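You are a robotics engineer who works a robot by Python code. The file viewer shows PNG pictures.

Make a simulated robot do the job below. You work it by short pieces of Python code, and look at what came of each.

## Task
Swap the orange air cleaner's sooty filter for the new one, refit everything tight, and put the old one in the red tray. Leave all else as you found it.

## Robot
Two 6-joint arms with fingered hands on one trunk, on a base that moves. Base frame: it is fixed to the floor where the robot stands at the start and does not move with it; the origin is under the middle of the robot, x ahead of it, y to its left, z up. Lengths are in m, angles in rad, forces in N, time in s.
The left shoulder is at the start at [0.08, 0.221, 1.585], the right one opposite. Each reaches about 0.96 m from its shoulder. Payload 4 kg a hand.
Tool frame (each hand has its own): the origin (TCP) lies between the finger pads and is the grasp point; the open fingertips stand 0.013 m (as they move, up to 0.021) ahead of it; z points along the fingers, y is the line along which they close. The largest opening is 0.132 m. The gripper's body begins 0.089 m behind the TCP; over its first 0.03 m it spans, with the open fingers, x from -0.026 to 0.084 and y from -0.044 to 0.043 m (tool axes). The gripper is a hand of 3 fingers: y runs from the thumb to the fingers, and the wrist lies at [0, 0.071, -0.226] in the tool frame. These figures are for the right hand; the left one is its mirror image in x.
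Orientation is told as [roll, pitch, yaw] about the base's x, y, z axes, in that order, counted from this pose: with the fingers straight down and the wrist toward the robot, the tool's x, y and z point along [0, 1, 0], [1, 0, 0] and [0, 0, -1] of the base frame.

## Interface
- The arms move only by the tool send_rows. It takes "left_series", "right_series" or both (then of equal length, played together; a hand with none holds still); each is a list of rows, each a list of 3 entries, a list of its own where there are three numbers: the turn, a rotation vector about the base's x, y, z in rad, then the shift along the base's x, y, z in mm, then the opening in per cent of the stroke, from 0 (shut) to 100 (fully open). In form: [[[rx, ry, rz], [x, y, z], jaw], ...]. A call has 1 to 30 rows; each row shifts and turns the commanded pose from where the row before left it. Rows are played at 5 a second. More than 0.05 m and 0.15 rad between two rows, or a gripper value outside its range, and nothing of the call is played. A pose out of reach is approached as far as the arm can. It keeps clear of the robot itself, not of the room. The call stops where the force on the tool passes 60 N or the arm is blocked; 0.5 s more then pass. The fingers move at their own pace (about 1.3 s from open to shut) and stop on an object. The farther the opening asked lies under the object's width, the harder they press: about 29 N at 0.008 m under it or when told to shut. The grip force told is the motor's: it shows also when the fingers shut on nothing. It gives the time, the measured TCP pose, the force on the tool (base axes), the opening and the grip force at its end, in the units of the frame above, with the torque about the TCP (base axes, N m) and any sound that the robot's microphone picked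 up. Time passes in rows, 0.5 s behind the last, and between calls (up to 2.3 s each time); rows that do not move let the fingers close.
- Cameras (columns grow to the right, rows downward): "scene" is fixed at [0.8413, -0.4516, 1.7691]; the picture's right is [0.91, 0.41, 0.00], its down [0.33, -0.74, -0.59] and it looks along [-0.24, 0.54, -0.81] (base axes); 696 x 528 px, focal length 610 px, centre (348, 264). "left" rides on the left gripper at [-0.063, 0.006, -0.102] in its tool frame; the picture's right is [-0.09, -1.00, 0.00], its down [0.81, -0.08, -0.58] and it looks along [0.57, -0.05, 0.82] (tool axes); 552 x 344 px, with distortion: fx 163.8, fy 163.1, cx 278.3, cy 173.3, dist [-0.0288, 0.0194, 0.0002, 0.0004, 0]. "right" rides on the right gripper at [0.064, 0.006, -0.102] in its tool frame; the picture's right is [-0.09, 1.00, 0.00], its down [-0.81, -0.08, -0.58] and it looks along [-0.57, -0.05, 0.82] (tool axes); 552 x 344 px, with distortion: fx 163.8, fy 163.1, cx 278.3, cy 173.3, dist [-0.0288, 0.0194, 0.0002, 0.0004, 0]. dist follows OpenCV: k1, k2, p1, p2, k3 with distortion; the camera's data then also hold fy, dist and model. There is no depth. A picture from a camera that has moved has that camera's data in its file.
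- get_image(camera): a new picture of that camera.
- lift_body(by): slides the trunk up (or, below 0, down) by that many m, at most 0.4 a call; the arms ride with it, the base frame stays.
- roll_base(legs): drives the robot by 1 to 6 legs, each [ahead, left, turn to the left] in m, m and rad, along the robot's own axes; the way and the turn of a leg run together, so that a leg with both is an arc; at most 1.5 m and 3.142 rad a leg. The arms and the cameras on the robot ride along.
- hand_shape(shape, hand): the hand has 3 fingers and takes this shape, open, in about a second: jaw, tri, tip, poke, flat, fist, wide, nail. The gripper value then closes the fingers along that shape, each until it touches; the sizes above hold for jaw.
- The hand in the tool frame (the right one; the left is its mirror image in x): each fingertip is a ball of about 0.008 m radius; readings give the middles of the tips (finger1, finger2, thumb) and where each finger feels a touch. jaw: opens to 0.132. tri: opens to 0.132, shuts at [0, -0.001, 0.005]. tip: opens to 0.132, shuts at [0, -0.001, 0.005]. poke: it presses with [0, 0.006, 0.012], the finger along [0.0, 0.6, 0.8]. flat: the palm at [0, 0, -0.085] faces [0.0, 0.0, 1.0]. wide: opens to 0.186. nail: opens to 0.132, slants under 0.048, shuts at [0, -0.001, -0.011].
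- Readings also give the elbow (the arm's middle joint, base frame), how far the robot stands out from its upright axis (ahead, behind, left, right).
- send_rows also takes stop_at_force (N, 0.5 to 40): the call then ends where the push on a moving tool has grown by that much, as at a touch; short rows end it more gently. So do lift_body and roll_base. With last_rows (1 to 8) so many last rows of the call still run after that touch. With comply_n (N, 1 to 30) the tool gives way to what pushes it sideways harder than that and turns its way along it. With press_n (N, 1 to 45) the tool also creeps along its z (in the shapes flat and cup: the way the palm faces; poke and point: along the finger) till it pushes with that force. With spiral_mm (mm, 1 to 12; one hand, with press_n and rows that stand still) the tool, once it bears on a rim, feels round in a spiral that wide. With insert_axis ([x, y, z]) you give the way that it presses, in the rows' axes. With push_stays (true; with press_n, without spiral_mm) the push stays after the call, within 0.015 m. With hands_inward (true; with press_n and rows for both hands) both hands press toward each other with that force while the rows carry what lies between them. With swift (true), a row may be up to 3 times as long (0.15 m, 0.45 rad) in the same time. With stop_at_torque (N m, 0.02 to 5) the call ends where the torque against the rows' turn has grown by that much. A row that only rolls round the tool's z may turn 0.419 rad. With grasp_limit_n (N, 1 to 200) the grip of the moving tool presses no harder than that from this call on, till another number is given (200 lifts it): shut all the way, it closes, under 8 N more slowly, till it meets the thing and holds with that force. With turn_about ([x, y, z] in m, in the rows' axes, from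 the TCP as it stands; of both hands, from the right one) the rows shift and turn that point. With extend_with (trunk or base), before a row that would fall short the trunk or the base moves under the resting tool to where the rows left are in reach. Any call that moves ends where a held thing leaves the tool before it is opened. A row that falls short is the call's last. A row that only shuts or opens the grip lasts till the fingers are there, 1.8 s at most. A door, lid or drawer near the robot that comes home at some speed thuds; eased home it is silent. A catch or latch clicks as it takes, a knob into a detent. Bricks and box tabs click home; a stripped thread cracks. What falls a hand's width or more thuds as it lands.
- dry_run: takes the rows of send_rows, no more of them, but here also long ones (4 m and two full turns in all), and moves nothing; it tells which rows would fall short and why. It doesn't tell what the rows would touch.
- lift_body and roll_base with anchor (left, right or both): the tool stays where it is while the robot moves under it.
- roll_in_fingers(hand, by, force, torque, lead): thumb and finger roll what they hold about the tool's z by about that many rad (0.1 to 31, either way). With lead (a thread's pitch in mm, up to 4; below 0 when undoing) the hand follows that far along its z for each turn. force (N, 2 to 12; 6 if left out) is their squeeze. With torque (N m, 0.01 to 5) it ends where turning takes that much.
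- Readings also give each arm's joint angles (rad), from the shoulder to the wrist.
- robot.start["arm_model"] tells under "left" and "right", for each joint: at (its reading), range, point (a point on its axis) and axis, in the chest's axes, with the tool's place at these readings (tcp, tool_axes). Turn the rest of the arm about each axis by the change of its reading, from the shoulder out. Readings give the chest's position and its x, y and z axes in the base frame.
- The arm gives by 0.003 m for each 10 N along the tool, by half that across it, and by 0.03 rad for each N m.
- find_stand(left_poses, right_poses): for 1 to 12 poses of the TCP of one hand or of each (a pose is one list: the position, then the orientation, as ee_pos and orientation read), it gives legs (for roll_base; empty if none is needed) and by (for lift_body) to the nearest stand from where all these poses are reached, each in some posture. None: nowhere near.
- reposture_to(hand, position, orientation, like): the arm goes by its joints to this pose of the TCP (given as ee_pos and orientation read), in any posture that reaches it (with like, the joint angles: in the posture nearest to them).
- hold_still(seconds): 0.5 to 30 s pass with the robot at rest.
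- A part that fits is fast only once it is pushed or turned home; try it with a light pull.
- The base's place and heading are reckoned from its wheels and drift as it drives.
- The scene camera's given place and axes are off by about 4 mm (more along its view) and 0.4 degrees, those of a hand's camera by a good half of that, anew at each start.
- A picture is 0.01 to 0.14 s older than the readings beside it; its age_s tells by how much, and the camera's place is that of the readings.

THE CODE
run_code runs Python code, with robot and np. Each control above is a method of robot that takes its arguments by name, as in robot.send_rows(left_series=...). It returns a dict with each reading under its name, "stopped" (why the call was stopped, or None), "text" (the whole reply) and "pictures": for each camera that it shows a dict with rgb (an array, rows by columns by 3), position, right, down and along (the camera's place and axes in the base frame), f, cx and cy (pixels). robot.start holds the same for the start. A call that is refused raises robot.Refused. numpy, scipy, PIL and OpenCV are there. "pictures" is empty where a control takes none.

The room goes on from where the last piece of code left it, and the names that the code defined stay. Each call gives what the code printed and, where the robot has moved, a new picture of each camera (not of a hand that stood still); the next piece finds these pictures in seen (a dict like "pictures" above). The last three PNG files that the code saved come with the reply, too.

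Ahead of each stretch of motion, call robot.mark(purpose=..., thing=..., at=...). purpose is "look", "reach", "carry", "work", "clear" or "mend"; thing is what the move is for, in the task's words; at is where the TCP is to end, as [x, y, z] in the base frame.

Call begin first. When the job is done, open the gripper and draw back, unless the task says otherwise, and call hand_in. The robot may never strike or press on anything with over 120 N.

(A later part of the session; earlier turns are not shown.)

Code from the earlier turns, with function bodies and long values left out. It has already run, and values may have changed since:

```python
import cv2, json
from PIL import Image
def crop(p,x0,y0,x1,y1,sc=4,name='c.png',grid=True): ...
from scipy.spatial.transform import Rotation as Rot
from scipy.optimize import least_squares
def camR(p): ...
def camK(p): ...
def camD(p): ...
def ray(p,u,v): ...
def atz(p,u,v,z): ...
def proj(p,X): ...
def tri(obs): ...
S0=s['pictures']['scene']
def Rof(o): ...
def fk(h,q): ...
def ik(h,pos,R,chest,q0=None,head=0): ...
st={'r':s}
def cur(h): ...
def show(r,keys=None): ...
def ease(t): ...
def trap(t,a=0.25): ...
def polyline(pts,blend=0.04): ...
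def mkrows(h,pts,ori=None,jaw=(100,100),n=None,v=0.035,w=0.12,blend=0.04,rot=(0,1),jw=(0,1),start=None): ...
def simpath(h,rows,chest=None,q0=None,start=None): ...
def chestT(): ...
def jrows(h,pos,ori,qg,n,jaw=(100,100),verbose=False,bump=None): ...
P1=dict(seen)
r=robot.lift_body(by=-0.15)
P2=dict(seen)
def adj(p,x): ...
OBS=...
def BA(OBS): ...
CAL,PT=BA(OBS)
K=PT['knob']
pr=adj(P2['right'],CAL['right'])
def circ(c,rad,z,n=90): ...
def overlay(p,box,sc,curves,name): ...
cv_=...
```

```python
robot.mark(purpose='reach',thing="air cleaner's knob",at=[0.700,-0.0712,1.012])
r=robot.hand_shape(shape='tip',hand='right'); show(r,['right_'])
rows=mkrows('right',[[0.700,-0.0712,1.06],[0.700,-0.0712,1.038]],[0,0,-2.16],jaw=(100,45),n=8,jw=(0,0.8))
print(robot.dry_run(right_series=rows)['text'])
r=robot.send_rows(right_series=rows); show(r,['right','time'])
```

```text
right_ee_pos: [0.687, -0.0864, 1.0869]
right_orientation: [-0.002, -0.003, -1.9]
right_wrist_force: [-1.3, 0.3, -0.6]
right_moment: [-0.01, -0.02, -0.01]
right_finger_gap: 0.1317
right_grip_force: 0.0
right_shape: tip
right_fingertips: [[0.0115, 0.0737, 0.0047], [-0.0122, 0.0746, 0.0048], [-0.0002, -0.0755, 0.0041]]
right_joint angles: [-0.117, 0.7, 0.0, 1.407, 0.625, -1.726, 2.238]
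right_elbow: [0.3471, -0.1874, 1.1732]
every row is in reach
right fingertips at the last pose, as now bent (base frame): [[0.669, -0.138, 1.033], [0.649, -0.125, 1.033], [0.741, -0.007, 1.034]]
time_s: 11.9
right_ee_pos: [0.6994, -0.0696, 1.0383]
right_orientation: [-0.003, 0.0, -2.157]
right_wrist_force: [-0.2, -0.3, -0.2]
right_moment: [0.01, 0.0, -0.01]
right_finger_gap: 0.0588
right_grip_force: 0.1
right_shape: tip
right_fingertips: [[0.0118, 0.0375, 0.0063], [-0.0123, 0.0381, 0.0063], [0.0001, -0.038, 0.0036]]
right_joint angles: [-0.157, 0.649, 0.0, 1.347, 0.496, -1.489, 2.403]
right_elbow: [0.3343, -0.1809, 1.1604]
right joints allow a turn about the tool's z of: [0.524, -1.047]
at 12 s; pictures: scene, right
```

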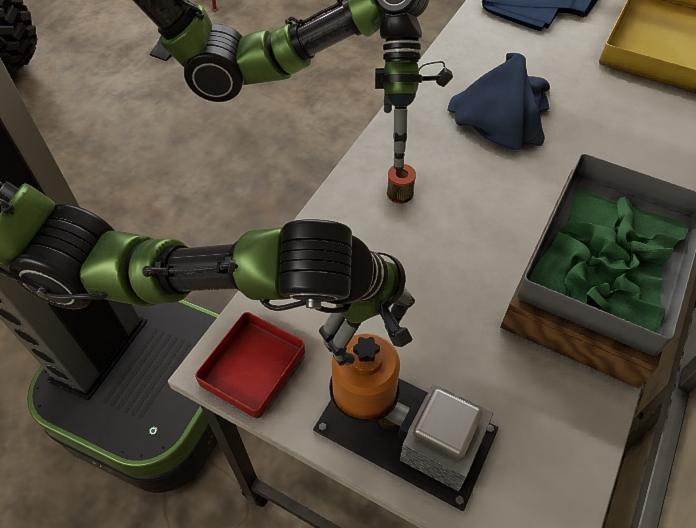

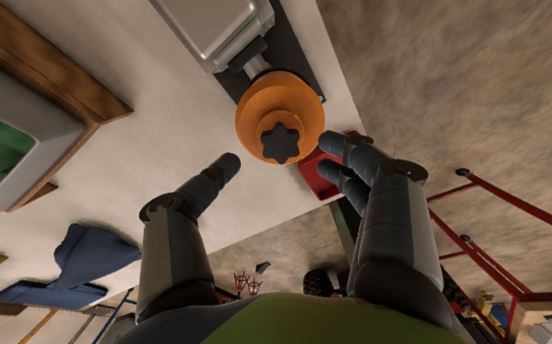

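```python
P3=dict(seen)
pr=adj(P3['right'],CAL['right'])
p,R=cur('right'); tips=[p+R@np.array(t) for t in st['r']['right_fingertips']]
def sph(p_,c,rad=0.008):
    d=np.array(c)-np.array(p_['position']); d/=np.linalg.norm(d); a=np.cross(d,[0,0,1.]);a/=np.linalg.norm(a);b=np.cross(d,a)
    t=np.linspace(0,2*np.pi,40); return c+rad*(np.outer(np.cos(t),a)+np.outer(np.sin(t),b))
overlay(pr,(205,95,355,195),7,[circ(K,0.019,K[2]),circ(K,0.0235,K[2]-0.025)]+[sph(pr,t) for t in tips],'a.png')
crop(P3['right'],250,110,310,175,14,'b.png')
```

```text
at 12 s; pictures: a.png, b.png
```

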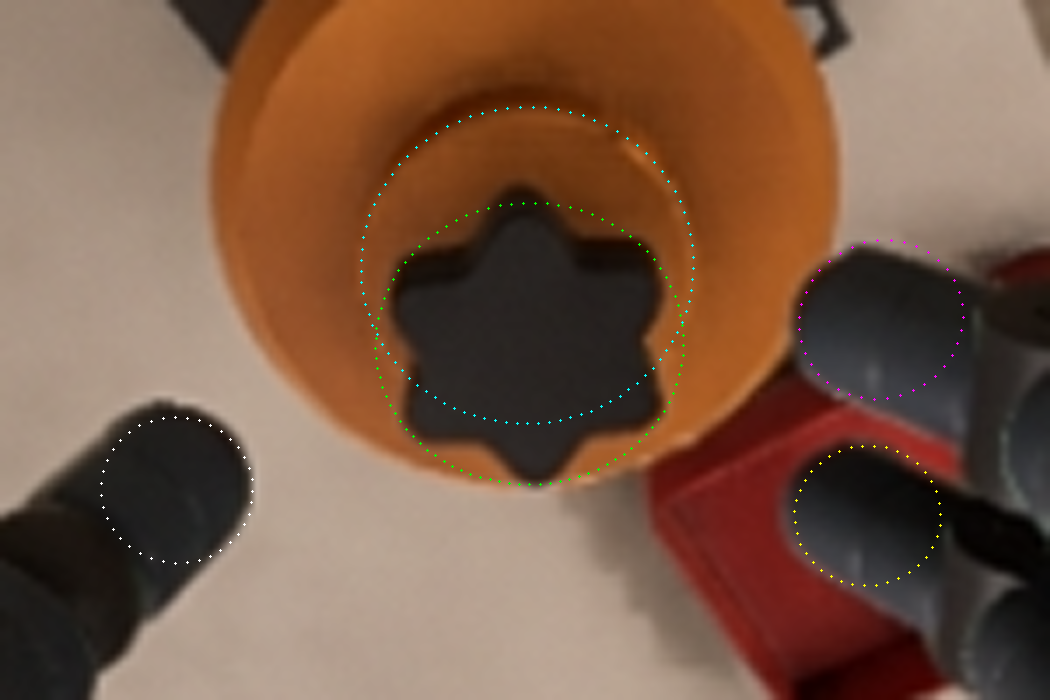

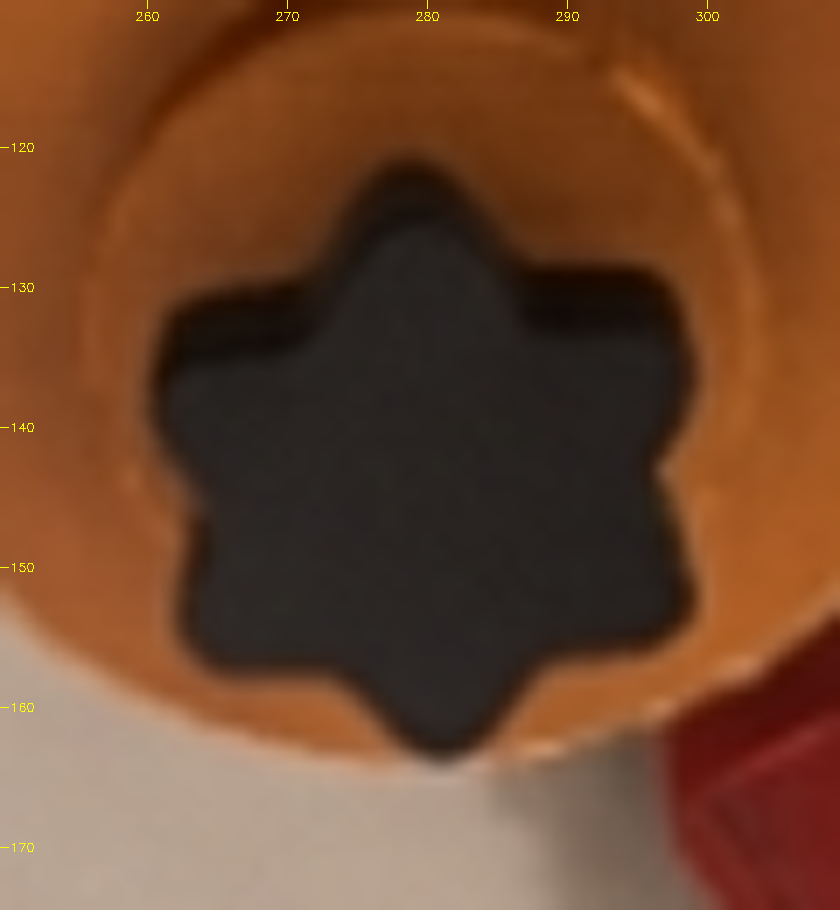

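```python
rows=mkrows('right',[[0.700,-0.0712,1.0115]],[0,0,-2.16],jaw=(45,38),n=5)
rows+= [[[0,0,0],[0,0,0],15]]
r=robot.send_rows(right_series=rows); show(r,['right','time','sound'])
```

```text
time_s: 14.4
right_ee_pos: [0.7004, -0.0701, 1.0098]
right_orientation: [0.006, -0.004, -2.161]
right_wrist_force: [2.5, 1.3, 0.3]
right_moment: [-0.04, 0.04, 0.06]
right_finger_gap: 0.0287
right_grip_force: 29.0
right_shape: tip
right_fingertips: [[0.0119, 0.0228, 0.0052], [-0.0116, 0.0221, 0.0051], [-0.0002, -0.0207, 0.0038]]
right_touch: [[0.0091, 0.0185, 0.0049], [-0.0097, 0.0174, 0.0039], [0.0, -0.0144, 0.0033]]
right_joint angles: [-0.157, 0.623, 0.0, 1.309, 0.49, -1.426, 2.374]
right_elbow: [0.3256, -0.1815, 1.1533]
right joints allow a turn about the tool's z of: [0.524, -1.396]
at 14 s; pictures: scene, right
```

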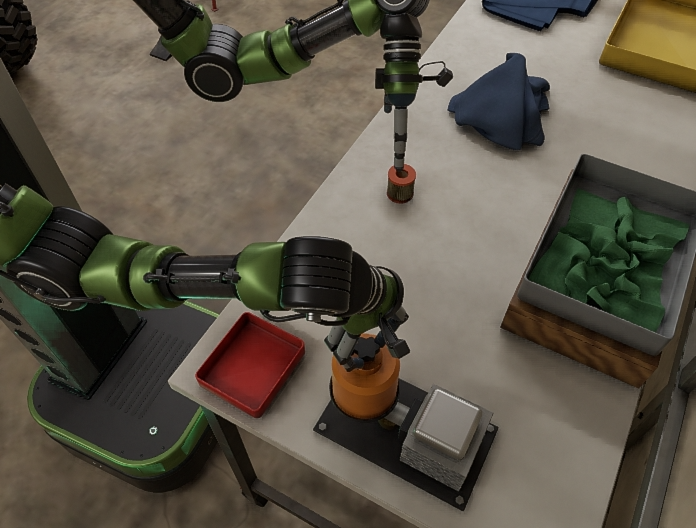

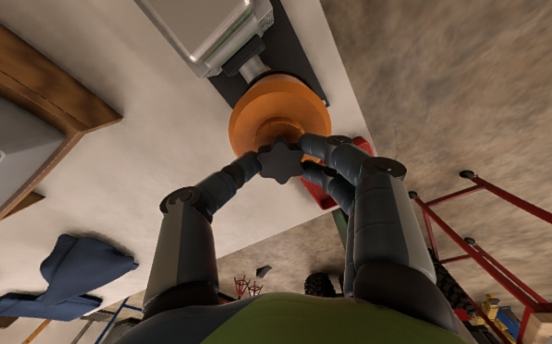

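```python
P4=dict(seen)
robot.mark(purpose='work',thing="air cleaner's knob",at=[0.700,-0.0705,1.012])
for k in (2,3):
    r=robot.send_rows(right_series=[[[0,0,0.06],[0,0,0],15]]*k,stop_at_torque=1.5); show(r,['right_ee','right_ori','right_wr','right_mom','right_finger','sound','click'])
    if r['stopped']: break
```

```text
right_ee_pos: [0.7005, -0.07, 1.0097]
right_orientation: [0.003, 0.002, -2.046]
right_wrist_force: [-0.8, 2.1, -0.1]
right_moment: [-0.1, 0.07, -0.03]
right_finger_gap: 0.0289
right_fingertips: [[0.0119, 0.0228, 0.0052], [-0.0116, 0.0221, 0.0051], [0.0007, -0.0208, 0.0037]]
right_ee_pos: [0.7004, -0.0697, 1.0097]
right_orientation: [0.005, -0.006, -1.862]
right_wrist_force: [-4.4, 1.6, -0.8]
right_moment: [-0.07, 0.06, -0.02]
right_finger_gap: 0.029
right_fingertips: [[0.0119, 0.0228, 0.0052], [-0.0116, 0.0221, 0.0051], [0.0007, -0.0208, 0.0037]]
at 16 s; pictures: scene, right
```

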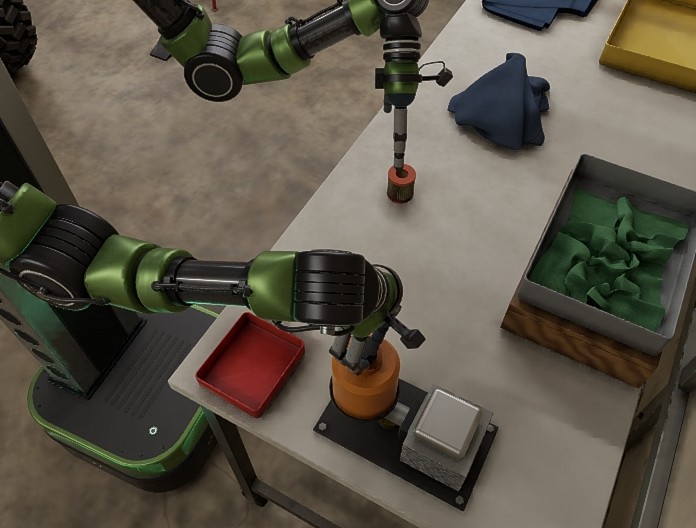

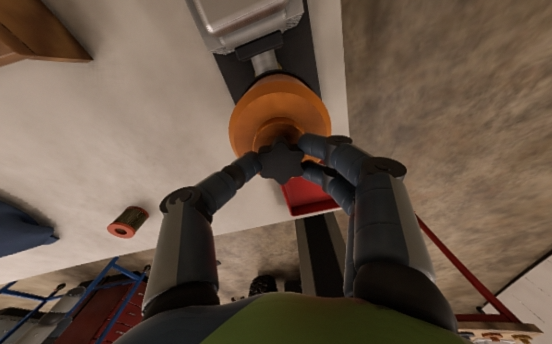

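```python
P5=dict(seen)
r=robot.roll_in_fingers(hand='right',by=-12.5,lead=-1.25); show(r)
```

```text
time_s: 78.9
left_ee_pos: [0.5824, 0.3397, 1.0221]
left_orientation: [-0.001, 0.003, 2.0]
left_wrist_force: [0.3, -0.2, -0.4]
left_mean force: [0.06, -0.04, 0.2]
left_moment: [-0.03, -0.01, 0.02]
left_finger_gap: 0.132
left_grip_force: 0.0
left_shape: jaw
left_fingertips: [[-0.0118, 0.0739, 0.0055], [0.0123, 0.0735, 0.0051], [0.0001, -0.0741, 0.0046]]
left_joint angles: [0.37, 0.424, 0.0, 1.677, 0.757, -1.929, 1.969]
left_elbow: [0.2575, 0.2873, 1.1084]
right_ee_pos: [0.6996, -0.0732, 1.0112]
right_orientation: [0.014, -0.005, -1.168]
right_wrist_force: [0.1, 0.8, -0.1]
right_mean force: [0.13, 0.51, 0.04]
right_moment: [0.0, -0.04, 0.01]
right_finger_gap: 0.0399
right_grip_force: 0.2
right_shape: tip
right_fingertips: [[0.0123, 0.0275, 0.0053], [-0.0113, 0.0292, 0.0044], [-0.0009, -0.0294, 0.0049]]
right_joint angles: [-0.127, 0.829, 0.0, 0.939, 0.707, -1.887, 1.477]
right_elbow: [0.3771, -0.1815, 1.2113]
trunk travel left (down, up): [-0.688, 0.152]
robot x, y, heading: [-0.0002, 0.0012, 0.0]
stands out: [0.786, 0.29, 0.462, 0.3]
chest position: [0.0045, 0.0008, 1.4358]
chest axes: [[1.0, 0.0, -0.0034], [0.0, 1.0, -0.0007], [0.0034, 0.0007, 1.0]]
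fingers rolled: -6.981
strokes: 7
at 79 s; pictures: scene, right
```

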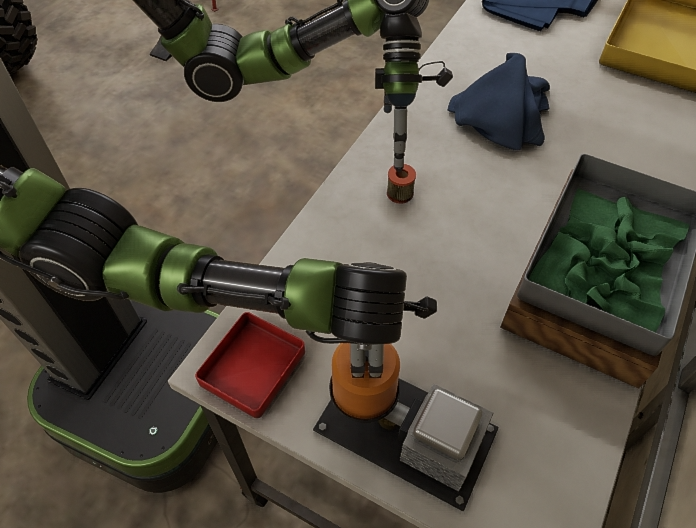

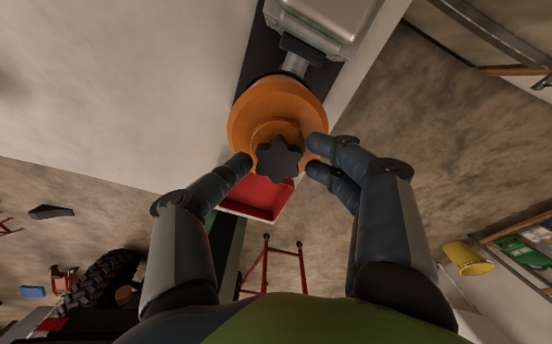

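```python
P6=dict(seen); print(r['stopped'],[k for k in r])
crop(P4['right'],245,125,315,195,12,'a.png')
crop(P6['right'],245,125,315,195,12,'b.png')
def knobfit(p,z,c=(0.700,-0.0712)):
    # rectified top view at height z
    g=np.arange(-0.03,0.03,0.0001); X,Y=np.meshgrid(c[0]+g,c[1]-g)
    uv=proj(p,np.stack([X.ravel(),Y.ravel(),np.full(X.size,z)],1)).reshape(len(g),len(g),2).astype(np.float32)
    im=cv2.remap(p['rgb'],uv[...,0],uv[...,1],cv2.INTER_CUBIC)
    im=(255*(im/255.)**0.55).astype(np.uint8).copy()
    cv2.circle(im,(300,300),190,(0,255,0),1); cv2.drawMarker(im,(300,300),(0,255,0)); return im
Image.fromarray(np.hstack([knobfit(adj(P['right'],CAL['right']),1.011) for P in (P3,P5,P6)])).save('c.png')
```

```text
None ['stopped', 'text', 'time_s', 'left_ee_pos', 'left_orientation', 'left_wrist_force', 'left_mean force', 'left_moment', 'left_finger_gap', 'left_grip_force', 'left_shape', 'left_fingertips', 'left_joint angles', 'left_elbow', 'right_ee_pos', 'right_orientation', 'right_wrist_force', 'right_mean force', 'right_moment', 'right_finger_gap', 'right_grip_force', 'right_shape', 'right_fingertips', 'right_joint angles', 'right_elbow', 'trunk travel left (down, up)', 'robot x, y, heading', 'stands out', 'chest position', 'chest axes', 'fingers rolled', 'strokes', 'pictures']
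at 79 s; pictures: a.png, b.png, c.png
```

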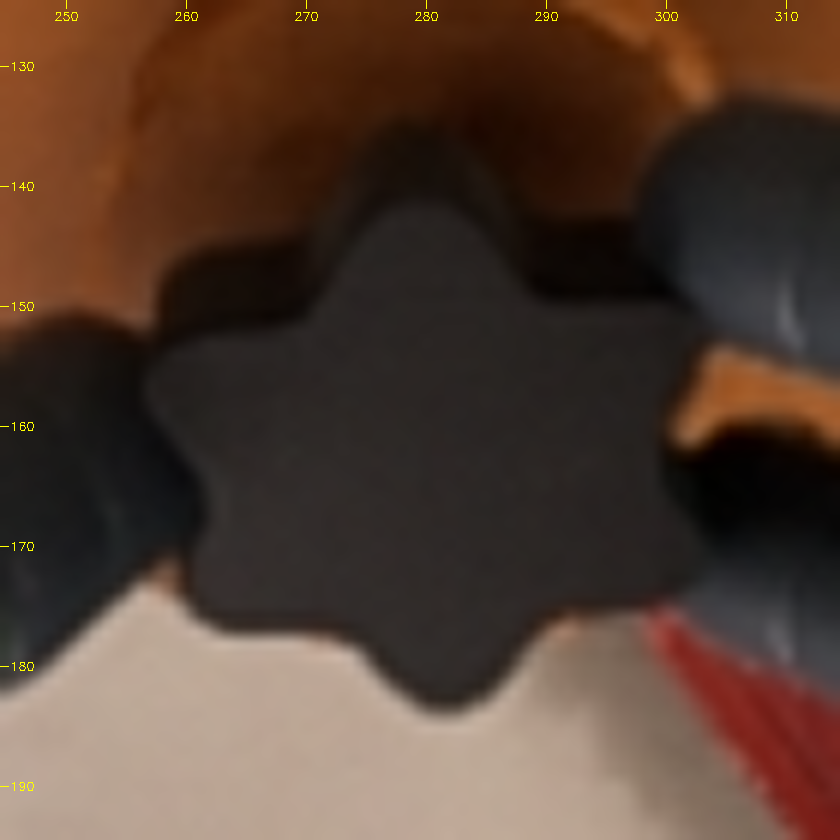

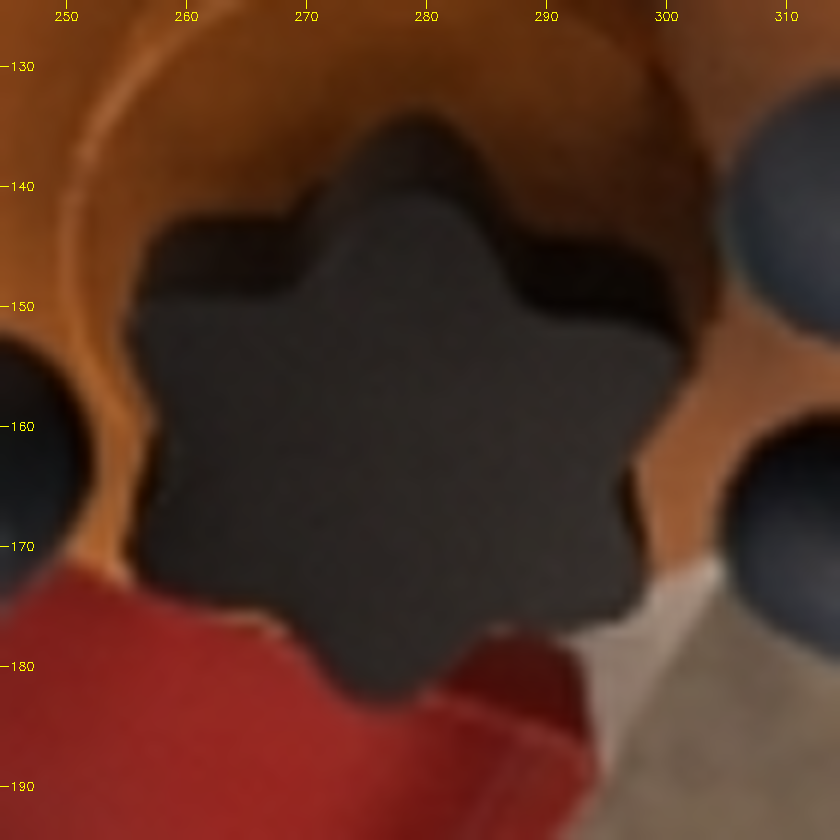

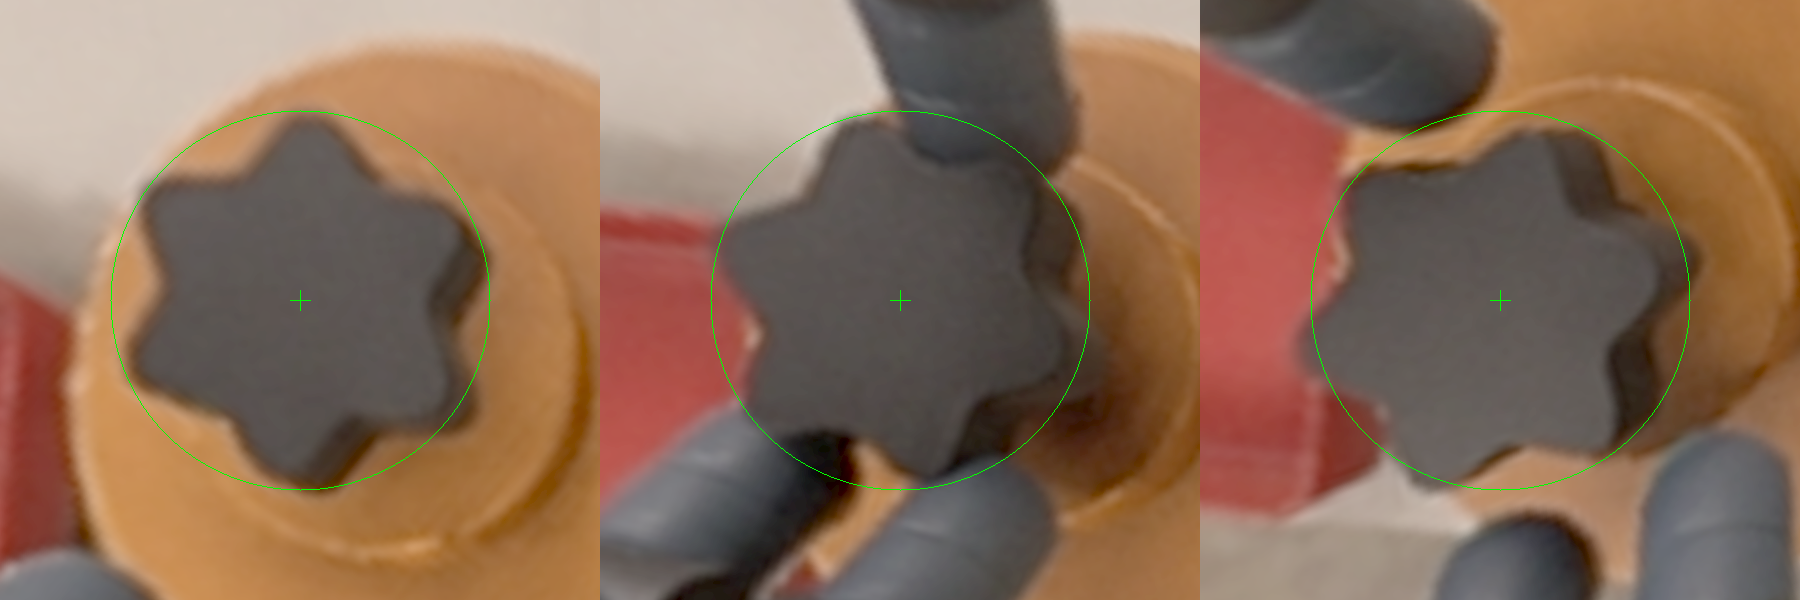

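```python
KEY=['right_ee','right_ori','right_mean','right_mom','right_finger_gap','right_grip','sound','rolled','strokes','time','stop']
r=robot.roll_in_fingers(hand='right',by=-25,lead=-1.5); show(r,KEY); print(r['text'].split('\n')[-4:])
```

```text
time_s: 141.7
right_ee_pos: [0.699, -0.0712, 1.0128]
right_orientation: [0.016, -0.005, -1.175]
right_mean force: [0.26, 0.17, 0.04]
right_moment: [-0.02, 0.03, -0.01]
right_finger_gap: 0.0391
right_grip_force: 0.0
fingers rolled: -6.283
strokes: 6
['chest position: [0.0045, 0.0008, 1.4358]', 'chest axes: [[1.0, 0.0, -0.0034], [0.0, 1.0, -0.0007], [0.0034, 0.0007, 1.0]]', 'fingers rolled: -6.283', 'strokes: 6']
at 142 s; pictures: scene
```

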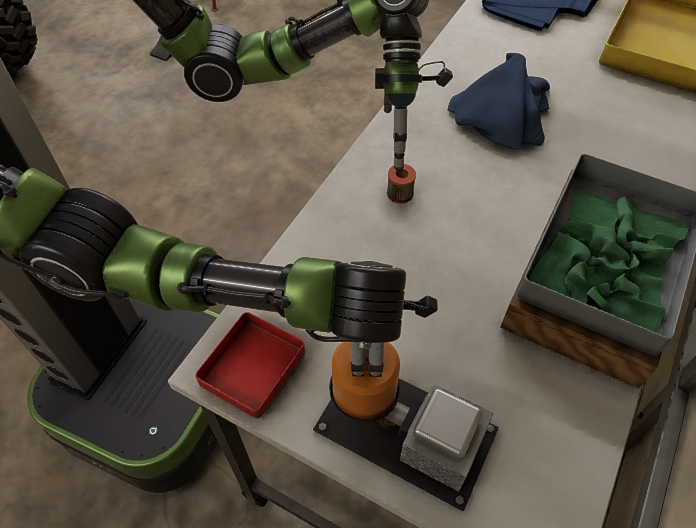

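```python
def pic(c):
    g=robot.get_image(camera=c); return g['pictures'][c]
P7={'right':pic('right')}
Image.fromarray(np.hstack([knobfit(adj(P['right'],CAL['right']),1.011) for P in (P6,P7)])).save('c.png')
crop(P7['right'],215,60,345,200,7,'b.png')
```

```text
at 142 s; pictures: c.png, b.png
```

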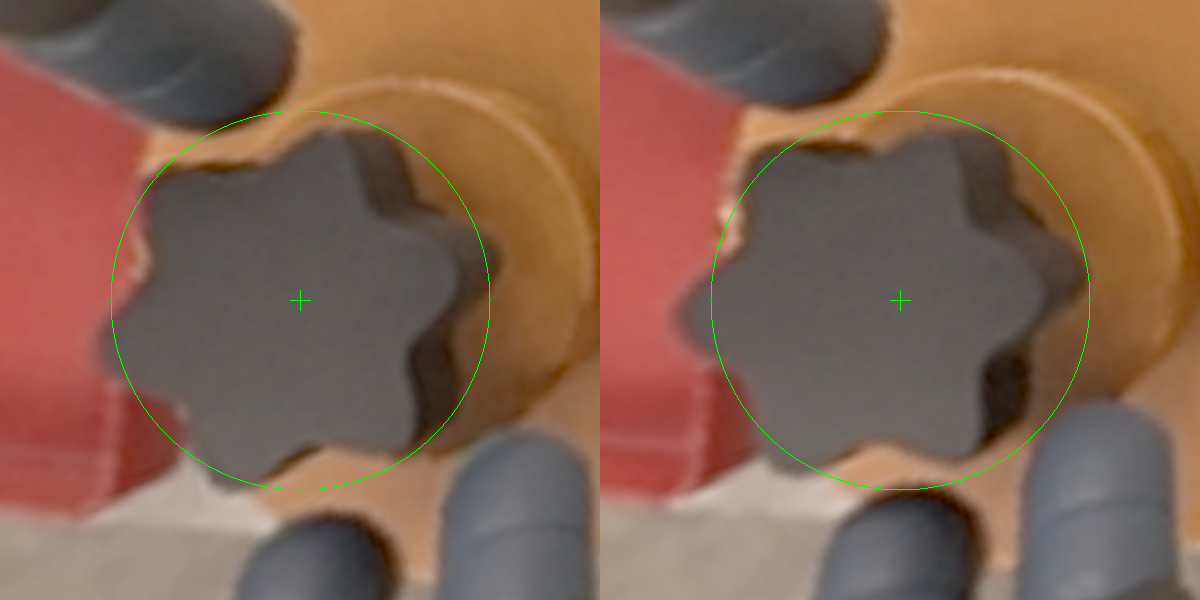

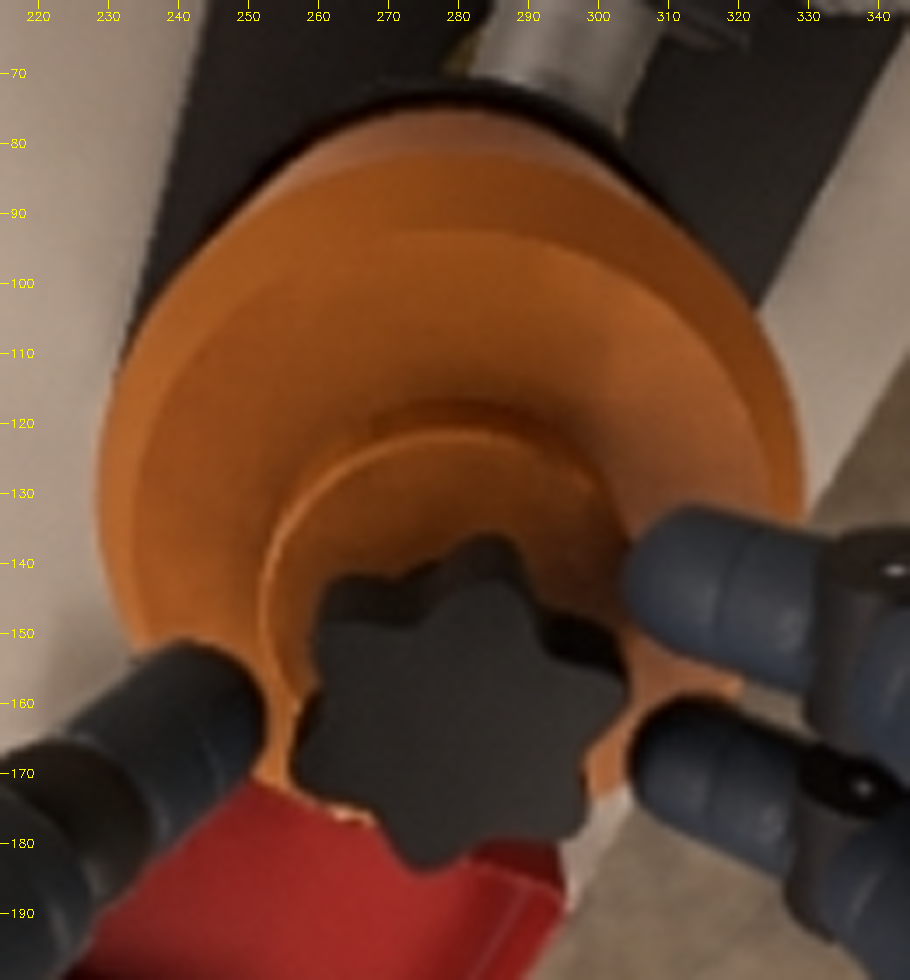

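```python
tot=0.3+6.981+6.283
for k in range(2):
    r=robot.roll_in_fingers(hand='right',by=-25,lead=-1.5); show(r,KEY); tot+=-r['fingers rolled']
    if r['stopped'] or r['right_grip_force']>2: break
print(tot, r['text'].split('\n')[-3:])
P8={'right':pic('right')}
crop(P8['right'],215,60,345,200,7,'b.png')
```

```text
time_s: 204.4
right_ee_pos: [0.699, -0.0717, 1.0144]
right_orientation: [0.026, 0.014, -1.179]
right_mean force: [0.07, -0.1, -0.06]
right_moment: [0.02, 0.0, -0.03]
right_finger_gap: 0.0408
right_grip_force: 0.1
fingers rolled: -6.283
strokes: 6
time_s: 264.5
right_ee_pos: [0.6995, -0.0721, 1.0204]
right_orientation: [0.023, 0.01, -1.179]
right_moment: [-0.02, -0.01, 0.02]
right_finger_gap: 0.0297
right_grip_force: 8.9
fingers rolled: -6.283
strokes: 6
stopped: it has come off its thread and is still held
STOPPED it has come off its thread and is still held
26.130000000000003 ['fingers rolled: -6.283', 'strokes: 6', 'stopped: it has come off its thread and is still held']
at 265 s; pictures: scene, right, b.png
```

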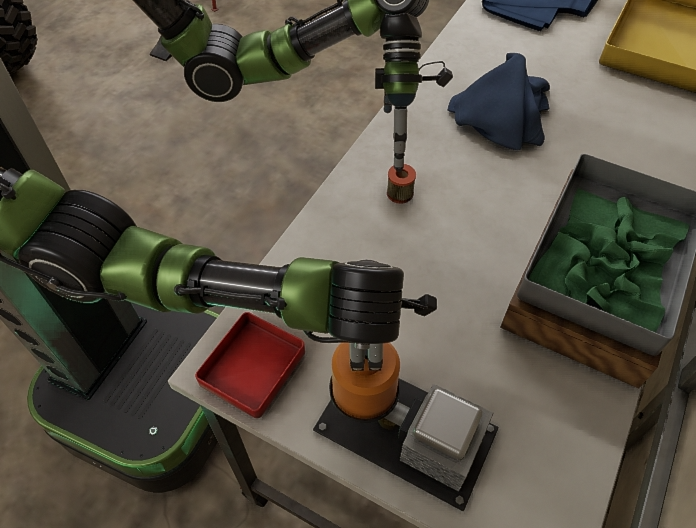

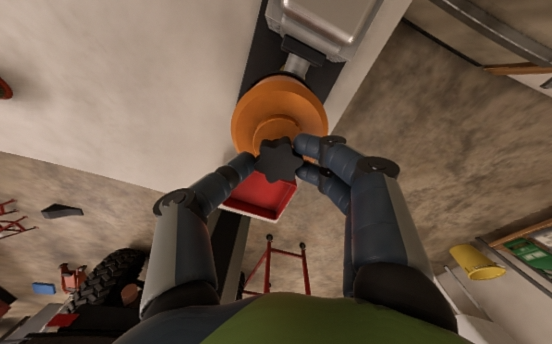

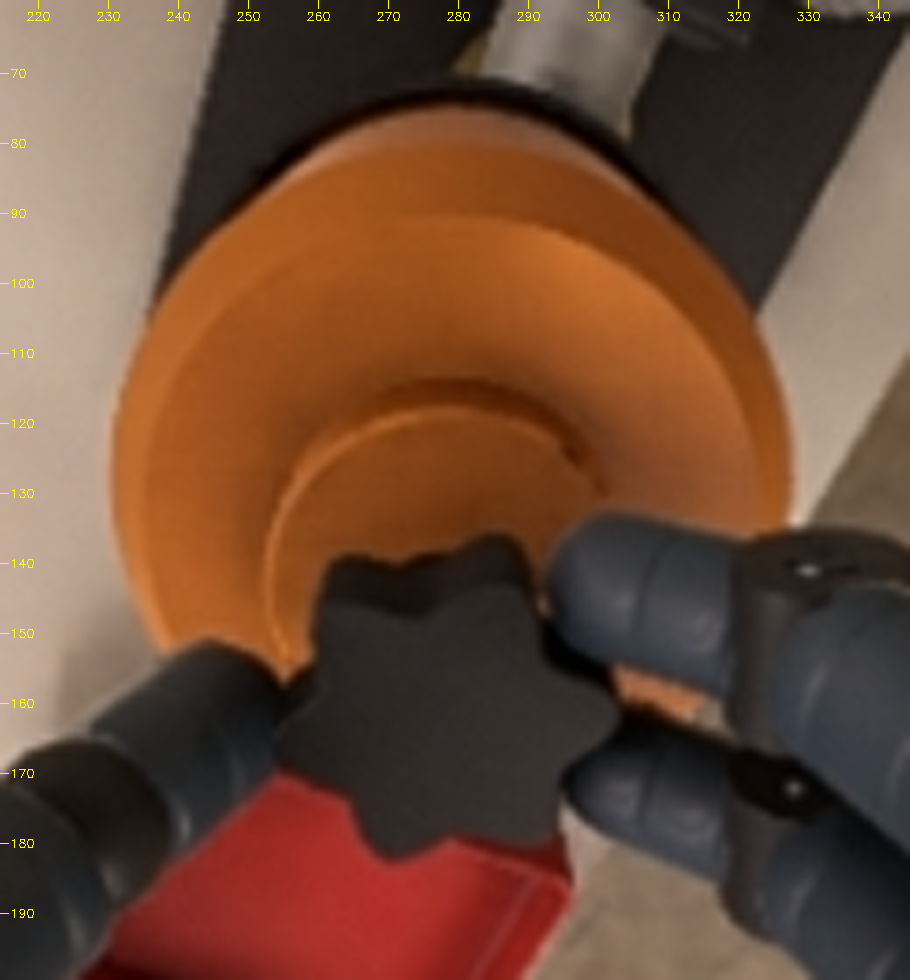

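```python
KOFF=dict(r); print(r['right_fingertips'],r.get('right_touch'),r['right_wrist_force'])
robot.mark(purpose='carry',thing="air cleaner's knob",at=[0.65,-0.30,1.04])
p,R=cur('right')
rows=mkrows('right',[p+[0,0,0.04]],[0.012,0.005,-1.45],jaw=15,n=7,rot=(0.3,1))
print(robot.dry_run(right_series=rows)['text'])
r=robot.send_rows(right_series=rows,grasp_limit_n=10,stop_at_force=6); show(r,['right','sound'])
```

```text
[[0.0117, 0.0192, 0.0045], [-0.012, 0.0195, 0.0051], [-0.0001, -0.0255, 0.0021]] [[0.0076, 0.0142, 0.0053], [-0.0096, 0.0147, 0.0057], [-0.0018, -0.0193, 0.0035]] [0.7, 0.4, 0.7]
every row is in reach
right fingertips at the last pose, as now bent (base frame): [[0.714, -0.09, 1.056], [0.69, -0.094, 1.056], [0.696, -0.047, 1.058]]
right_ee_pos: [0.6982, -0.0711, 1.0616]
right_orientation: [0.016, 0.009, -1.449]
right_wrist_force: [0.2, 0.0, -0.2]
right_moment: [-0.01, 0.02, -0.01]
right_finger_gap: 0.029
right_grip_force: 9.9
right_shape: tip
right_fingertips: [[0.0117, 0.0192, 0.0045], [-0.012, 0.0195, 0.0051], [0.0002, -0.025, 0.0038]]
right_touch: [[0.0082, 0.0151, 0.005], [-0.009, 0.0145, 0.005], [-0.0016, -0.0188, 0.004]]
right_joint angles: [-0.12, 0.789, 0.0, 1.161, 0.74, -1.841, 1.808]
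right_elbow: [0.369, -0.1862, 1.2013]
right joints allow a turn about the tool's z of: [1.222, -0.349]
at 267 s; pictures: scene, right
```

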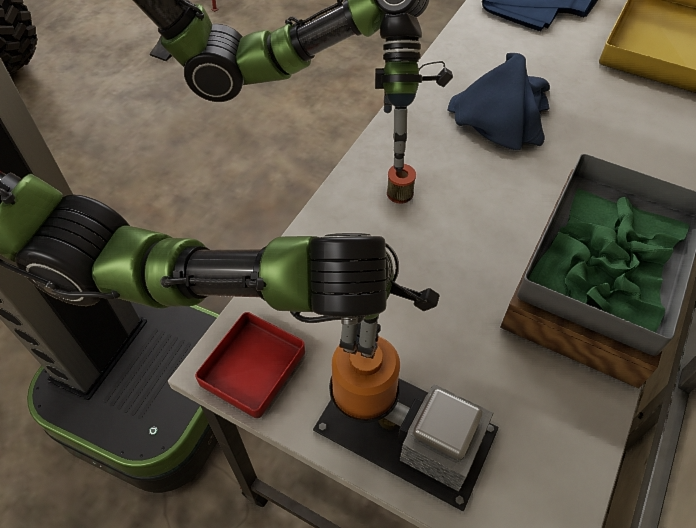

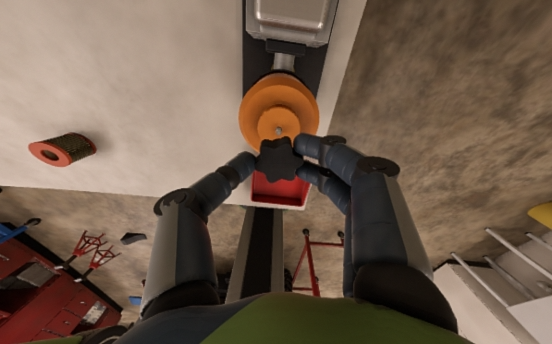

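```python
P9=dict(seen); P9['left']=pic('left')
crop(P9['right'],230,65,330,190,8,'a.png')
crop(P9['right'],20,120,110,180,10,'b.png')
crop(P9['scene'],330,310,405,400,10,'c.png')
c,C=chestT()
for yaw in [1.3,1.57,1.8,2.0,2.2]:
    print(yaw)
    for p_ in [[0.70,-0.071,0.93],[0.70,-0.071,1.09],[0.66,0.16,0.85],[0.66,0.16,1.05],[0.495,-0.055,0.86],[0.495,-0.055,1.05],[0.581,0.403,0.85],[0.581,0.403,0.98]]:
        q,e=ik('left',C.T@(np.array(p_)-c),C.T@Rof([0,0,yaw]),np.zeros(3),[0,0.5,0,1.3,0.6,-1.5,2.0]); print('  ',p_,round(e,3),q[[0,1,3,4,5,6]].round(2))
```

```text
1.3
   [0.7, -0.071, 0.93] 0.01 [-0.34  1.08  0.21  0.73 -1.29  1.43]
   [0.7, -0.071, 1.09] 0.0 [-0.34  1.    0.82  0.71 -1.72  1.78]
   [0.66, 0.16, 0.85] 0.0 [ 0.01  0.69  0.7   0.67 -1.62  1.24]
   [0.66, 0.16, 1.05] 0.016 [ 0.01  0.7   1.25  0.77 -2.01  1.63]
   [0.495, -0.055, 0.86] 0.0 [-0.45  0.27  1.41  0.69 -1.55  1.78]
   [0.495, -0.055, 1.05] 0.0 [-0.45  0.4   1.79  0.75 -1.94  2.12]
   [0.581, 0.403, 0.85] 0.0 [ 0.45  0.59  0.88  0.54 -1.93  0.93]
   [0.581, 0.403, 0.98] 0.068 [ 0.42  0.65  1.05  0.62 -2.01  1.13]
1.57
   [0.7, -0.071, 0.93] 0.0 [-0.34  0.95  0.45  0.7  -1.23  1.73]
   [0.7, -0.071, 1.09] 0.0 [-0.34  0.93  0.97  0.65 -1.61  2.04]
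   [0.66, 0.16, 0.85] 0.0 [ 0.02  0.61  0.86  0.7  -1.5   1.49]
   [0.66, 0.16, 1.05] 0.0 [ 0.02  0.65  1.38  0.75 -1.92  1.86]
   [0.495, -0.055, 0.86] 0.0 [-0.46  0.22  1.48  0.63 -1.39  2.01]
   [0.495, -0.055, 1.05] 0.0 [-0.46  0.36  1.86  0.64 -1.81  2.32]
   [0.581, 0.403, 0.85] 0.0 [ 0.47  0.53  0.99  0.63 -1.82  1.17]
   [0.581, 0.403, 0.98] 0.031 [ 0.45  0.53  1.31  0.72 -2.01  1.41]
1.8
   [0.7, -0.071, 0.93] 0.0 [-0.35  0.84  0.67  0.63 -1.16  2.  ]
   [0.7, -0.071, 1.09] 0.0 [-0.35  0.88  1.07  0.57 -1.52  2.25]
   [0.66, 0.16, 0.85] 0.0 [ 0.01  0.54  0.97  0.69 -1.39  1.7 ]
   [0.66, 0.16, 1.05] 0.0 [ 0.01  0.61  1.45  0.7  -1.81  2.05]
   [0.495, -0.055, 0.86] 0.0 [-0.48  0.18  1.53  0.54 -1.26  2.23]
   [0.495, -0.055, 1.05] 0.0 [-0.48  0.33  1.91  0.52 -1.72  2.49]
   [0.581, 0.403, 0.85] 0.0 [ 0.48  0.48  1.08  0.68 -1.71  1.37]
   [0.581, 0.403, 0.98] 0.0 [ 0.48  0.5   1.42  0.75 -1.99  1.62]
2.0
   [0.7, -0.071, 0.93] 0.0 [-0.37  0.78  0.78  0.53 -1.08  2.23]
   [0.7, -0.071, 1.09] 0.0 [-0.37  0.84  1.14  0.47 -1.46  2.44]
   [0.66, 0.16, 0.85] 0.0 [ 0.01  0.49  1.05  0.66 -1.28  1.88]
   [0.66, 0.16, 1.05] 0.0 [ 0.01  0.57  1.51  0.63 -1.72  2.21]
   [0.495, -0.055, 0.86] 0.0 [-0.5   0.16  1.56  0.43 -1.17  2.44]
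   [0.495, -0.055, 1.05] 0.0 [-0.5   0.31  1.94  0.4  -1.65  2.66]
   [0.581, 0.403, 0.85] 0.0 [ 0.48  0.43  1.15  0.7  -1.61  1.54]
   [0.581, 0.403, 0.98] 0.0 [ 0.48  0.46  1.48  0.74 -1.89  1.78]
2.2
   [0.7, -0.071, 0.93] 0.0 [-0.38  0.74  0.85  0.41 -1.02  2.47]
   [0.7, -0.071, 1.09] 0.0 [-0.38  0.81  1.19  0.35 -1.4   2.63]
   [0.66, 0.16, 0.85] 0.0 [-0.01  0.45  1.12  0.59 -1.18  2.08]
   [0.66, 0.16, 1.05] 0.0 [-0.01  0.54  1.57  0.55 -1.63  2.37]
   [0.495, -0.055, 0.86] 0.0 [-0.53  0.14  1.59  0.3  -1.09  2.68]
   [0.495, -0.055, 1.05] 0.0 [-0.53  0.29  1.97  0.26 -1.6   2.83]
   [0.581, 0.403, 0.85] 0.0 [ 0.48  0.38  1.22  0.69 -1.5   1.71]
   [0.581, 0.403, 0.98] 0.0 [ 0.48  0.42  1.54  0.71 -1.78  1.94]
at 267 s; pictures: a.png, b.png, c.png
```

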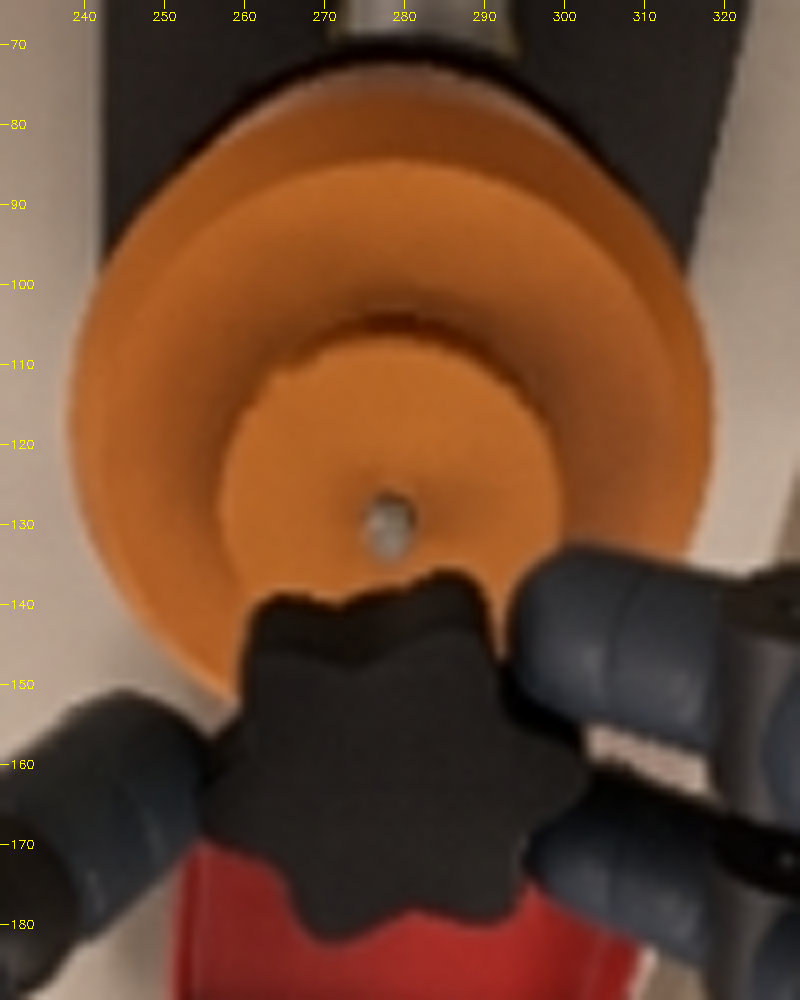

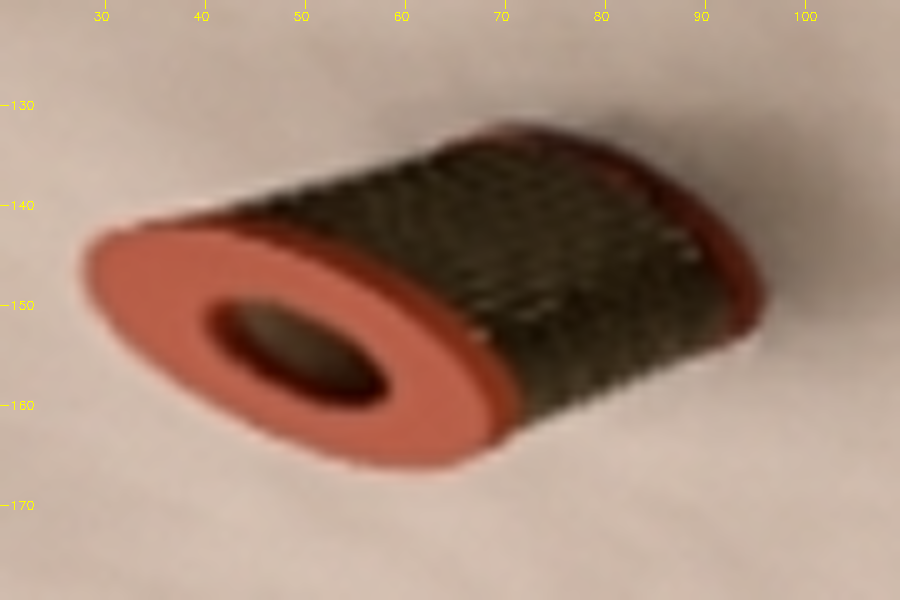

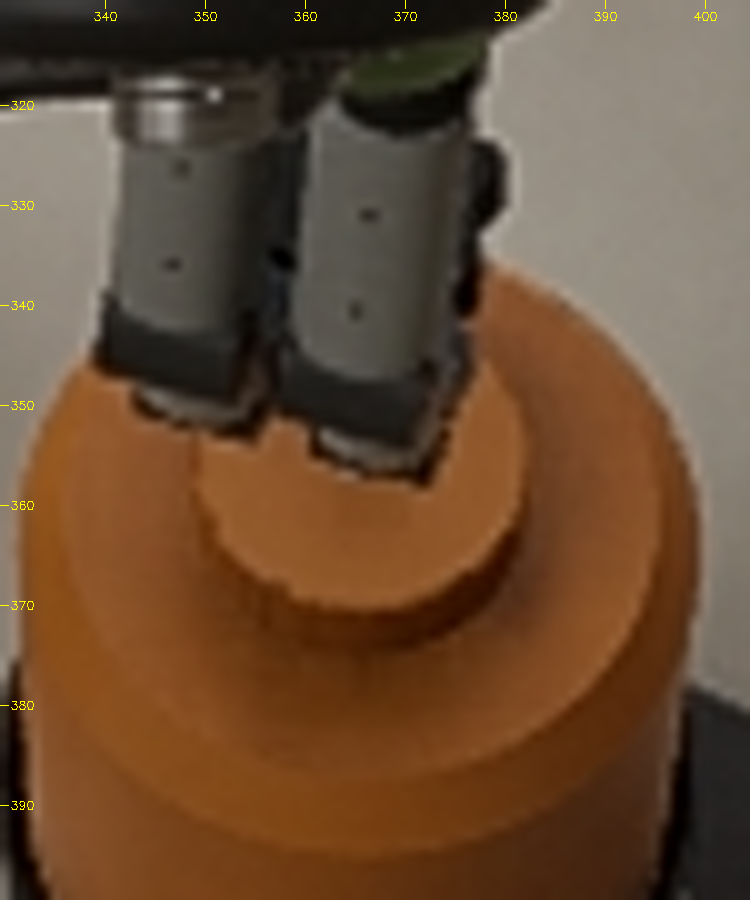

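```python
AX=np.array([0.700,-0.0712])
robot.mark(purpose='reach',thing="air cleaner's orange cover",at=[0.700,-0.0712,0.95])
n=18
rr=mkrows('right',[[0.665,-0.31,1.05]],[0.012,0.005,-2.0],jaw=15,n=12)+[[[0,0,0],[0,0,0],15]]*(n-12)
lr=mkrows('left',[[0.69,-0.02,1.05],[0.700,-0.0712,1.03]],[0,0,1.9],jaw=100,n=n,blend=0.03)
print(robot.dry_run(left_series=lr,right_series=rr)['text'])
r=robot.send_rows(left_series=lr,right_series=rr); show(r,['_ee','_ori','force','gap','sound'])
```

```text
every row is in reach
left fingertips at the last pose, as now bent (base frame): [[0.687, 0.003, 1.025], [0.665, -0.005, 1.025], [0.725, -0.142, 1.025]]
right fingertips at the last pose, as now bent (base frame): [[0.669, -0.333, 1.044], [0.647, -0.324, 1.044], [0.677, -0.288, 1.045]]
left_ee_pos: [0.7001, -0.0693, 1.0308]
left_orientation: [-0.002, -0.004, 1.902]
left_wrist_force: [0.2, -0.5, 0.5]
left_finger_gap: 0.132
left_grip_force: 0.0
right_ee_pos: [0.6665, -0.3108, 1.0486]
right_orientation: [0.012, 0.003, -1.998]
right_wrist_force: [-0.1, 0.1, -0.4]
right_finger_gap: 0.0294
right_grip_force: 10.1
at 272 s; pictures: scene, right, left
```

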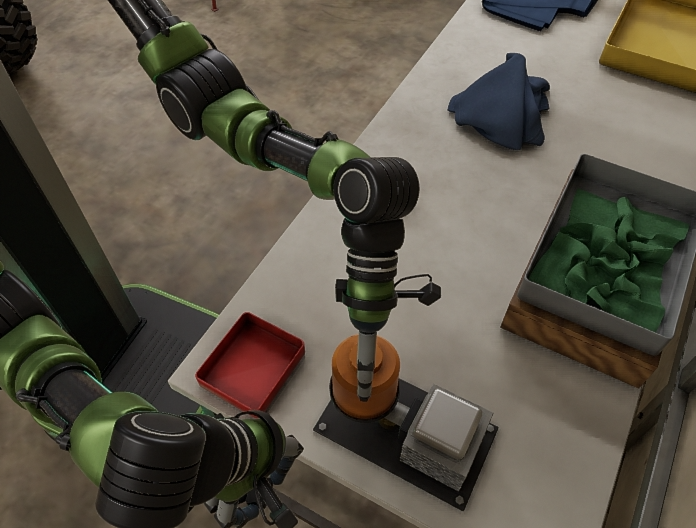

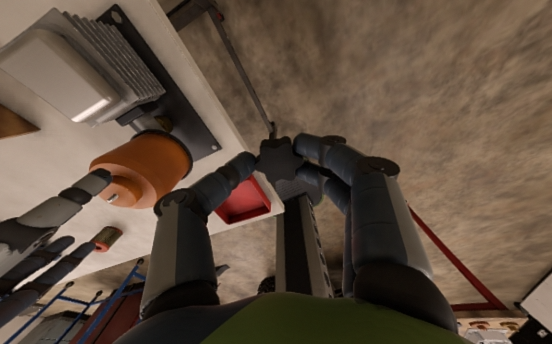

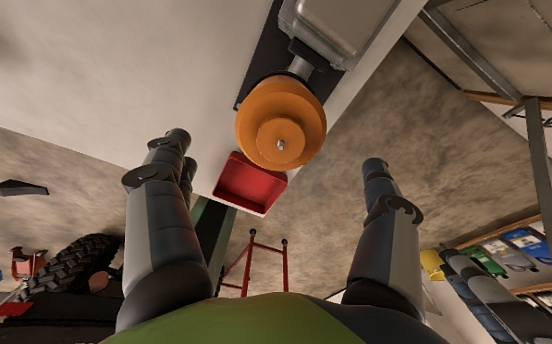

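```python
P10=dict(seen)
cvr=lambda c,dz=0:[circ(c,0.0235,0.985+dz),circ(c,0.043,0.972+dz),circ(c,0.049,0.960+dz),circ(c,0.049,0.882+dz),circ(c,0.003,0.991+dz,12)]
overlay(adj(P10['left'],CAL['left']),(225,60,340,180),8,cvr(AX),'a.png')
overlay(adj(P10['right'],CAL['right']),(80,115,205,220),8,cvr(AX),'b.png')
```

```text
at 272 s; pictures: a.png, b.png
```

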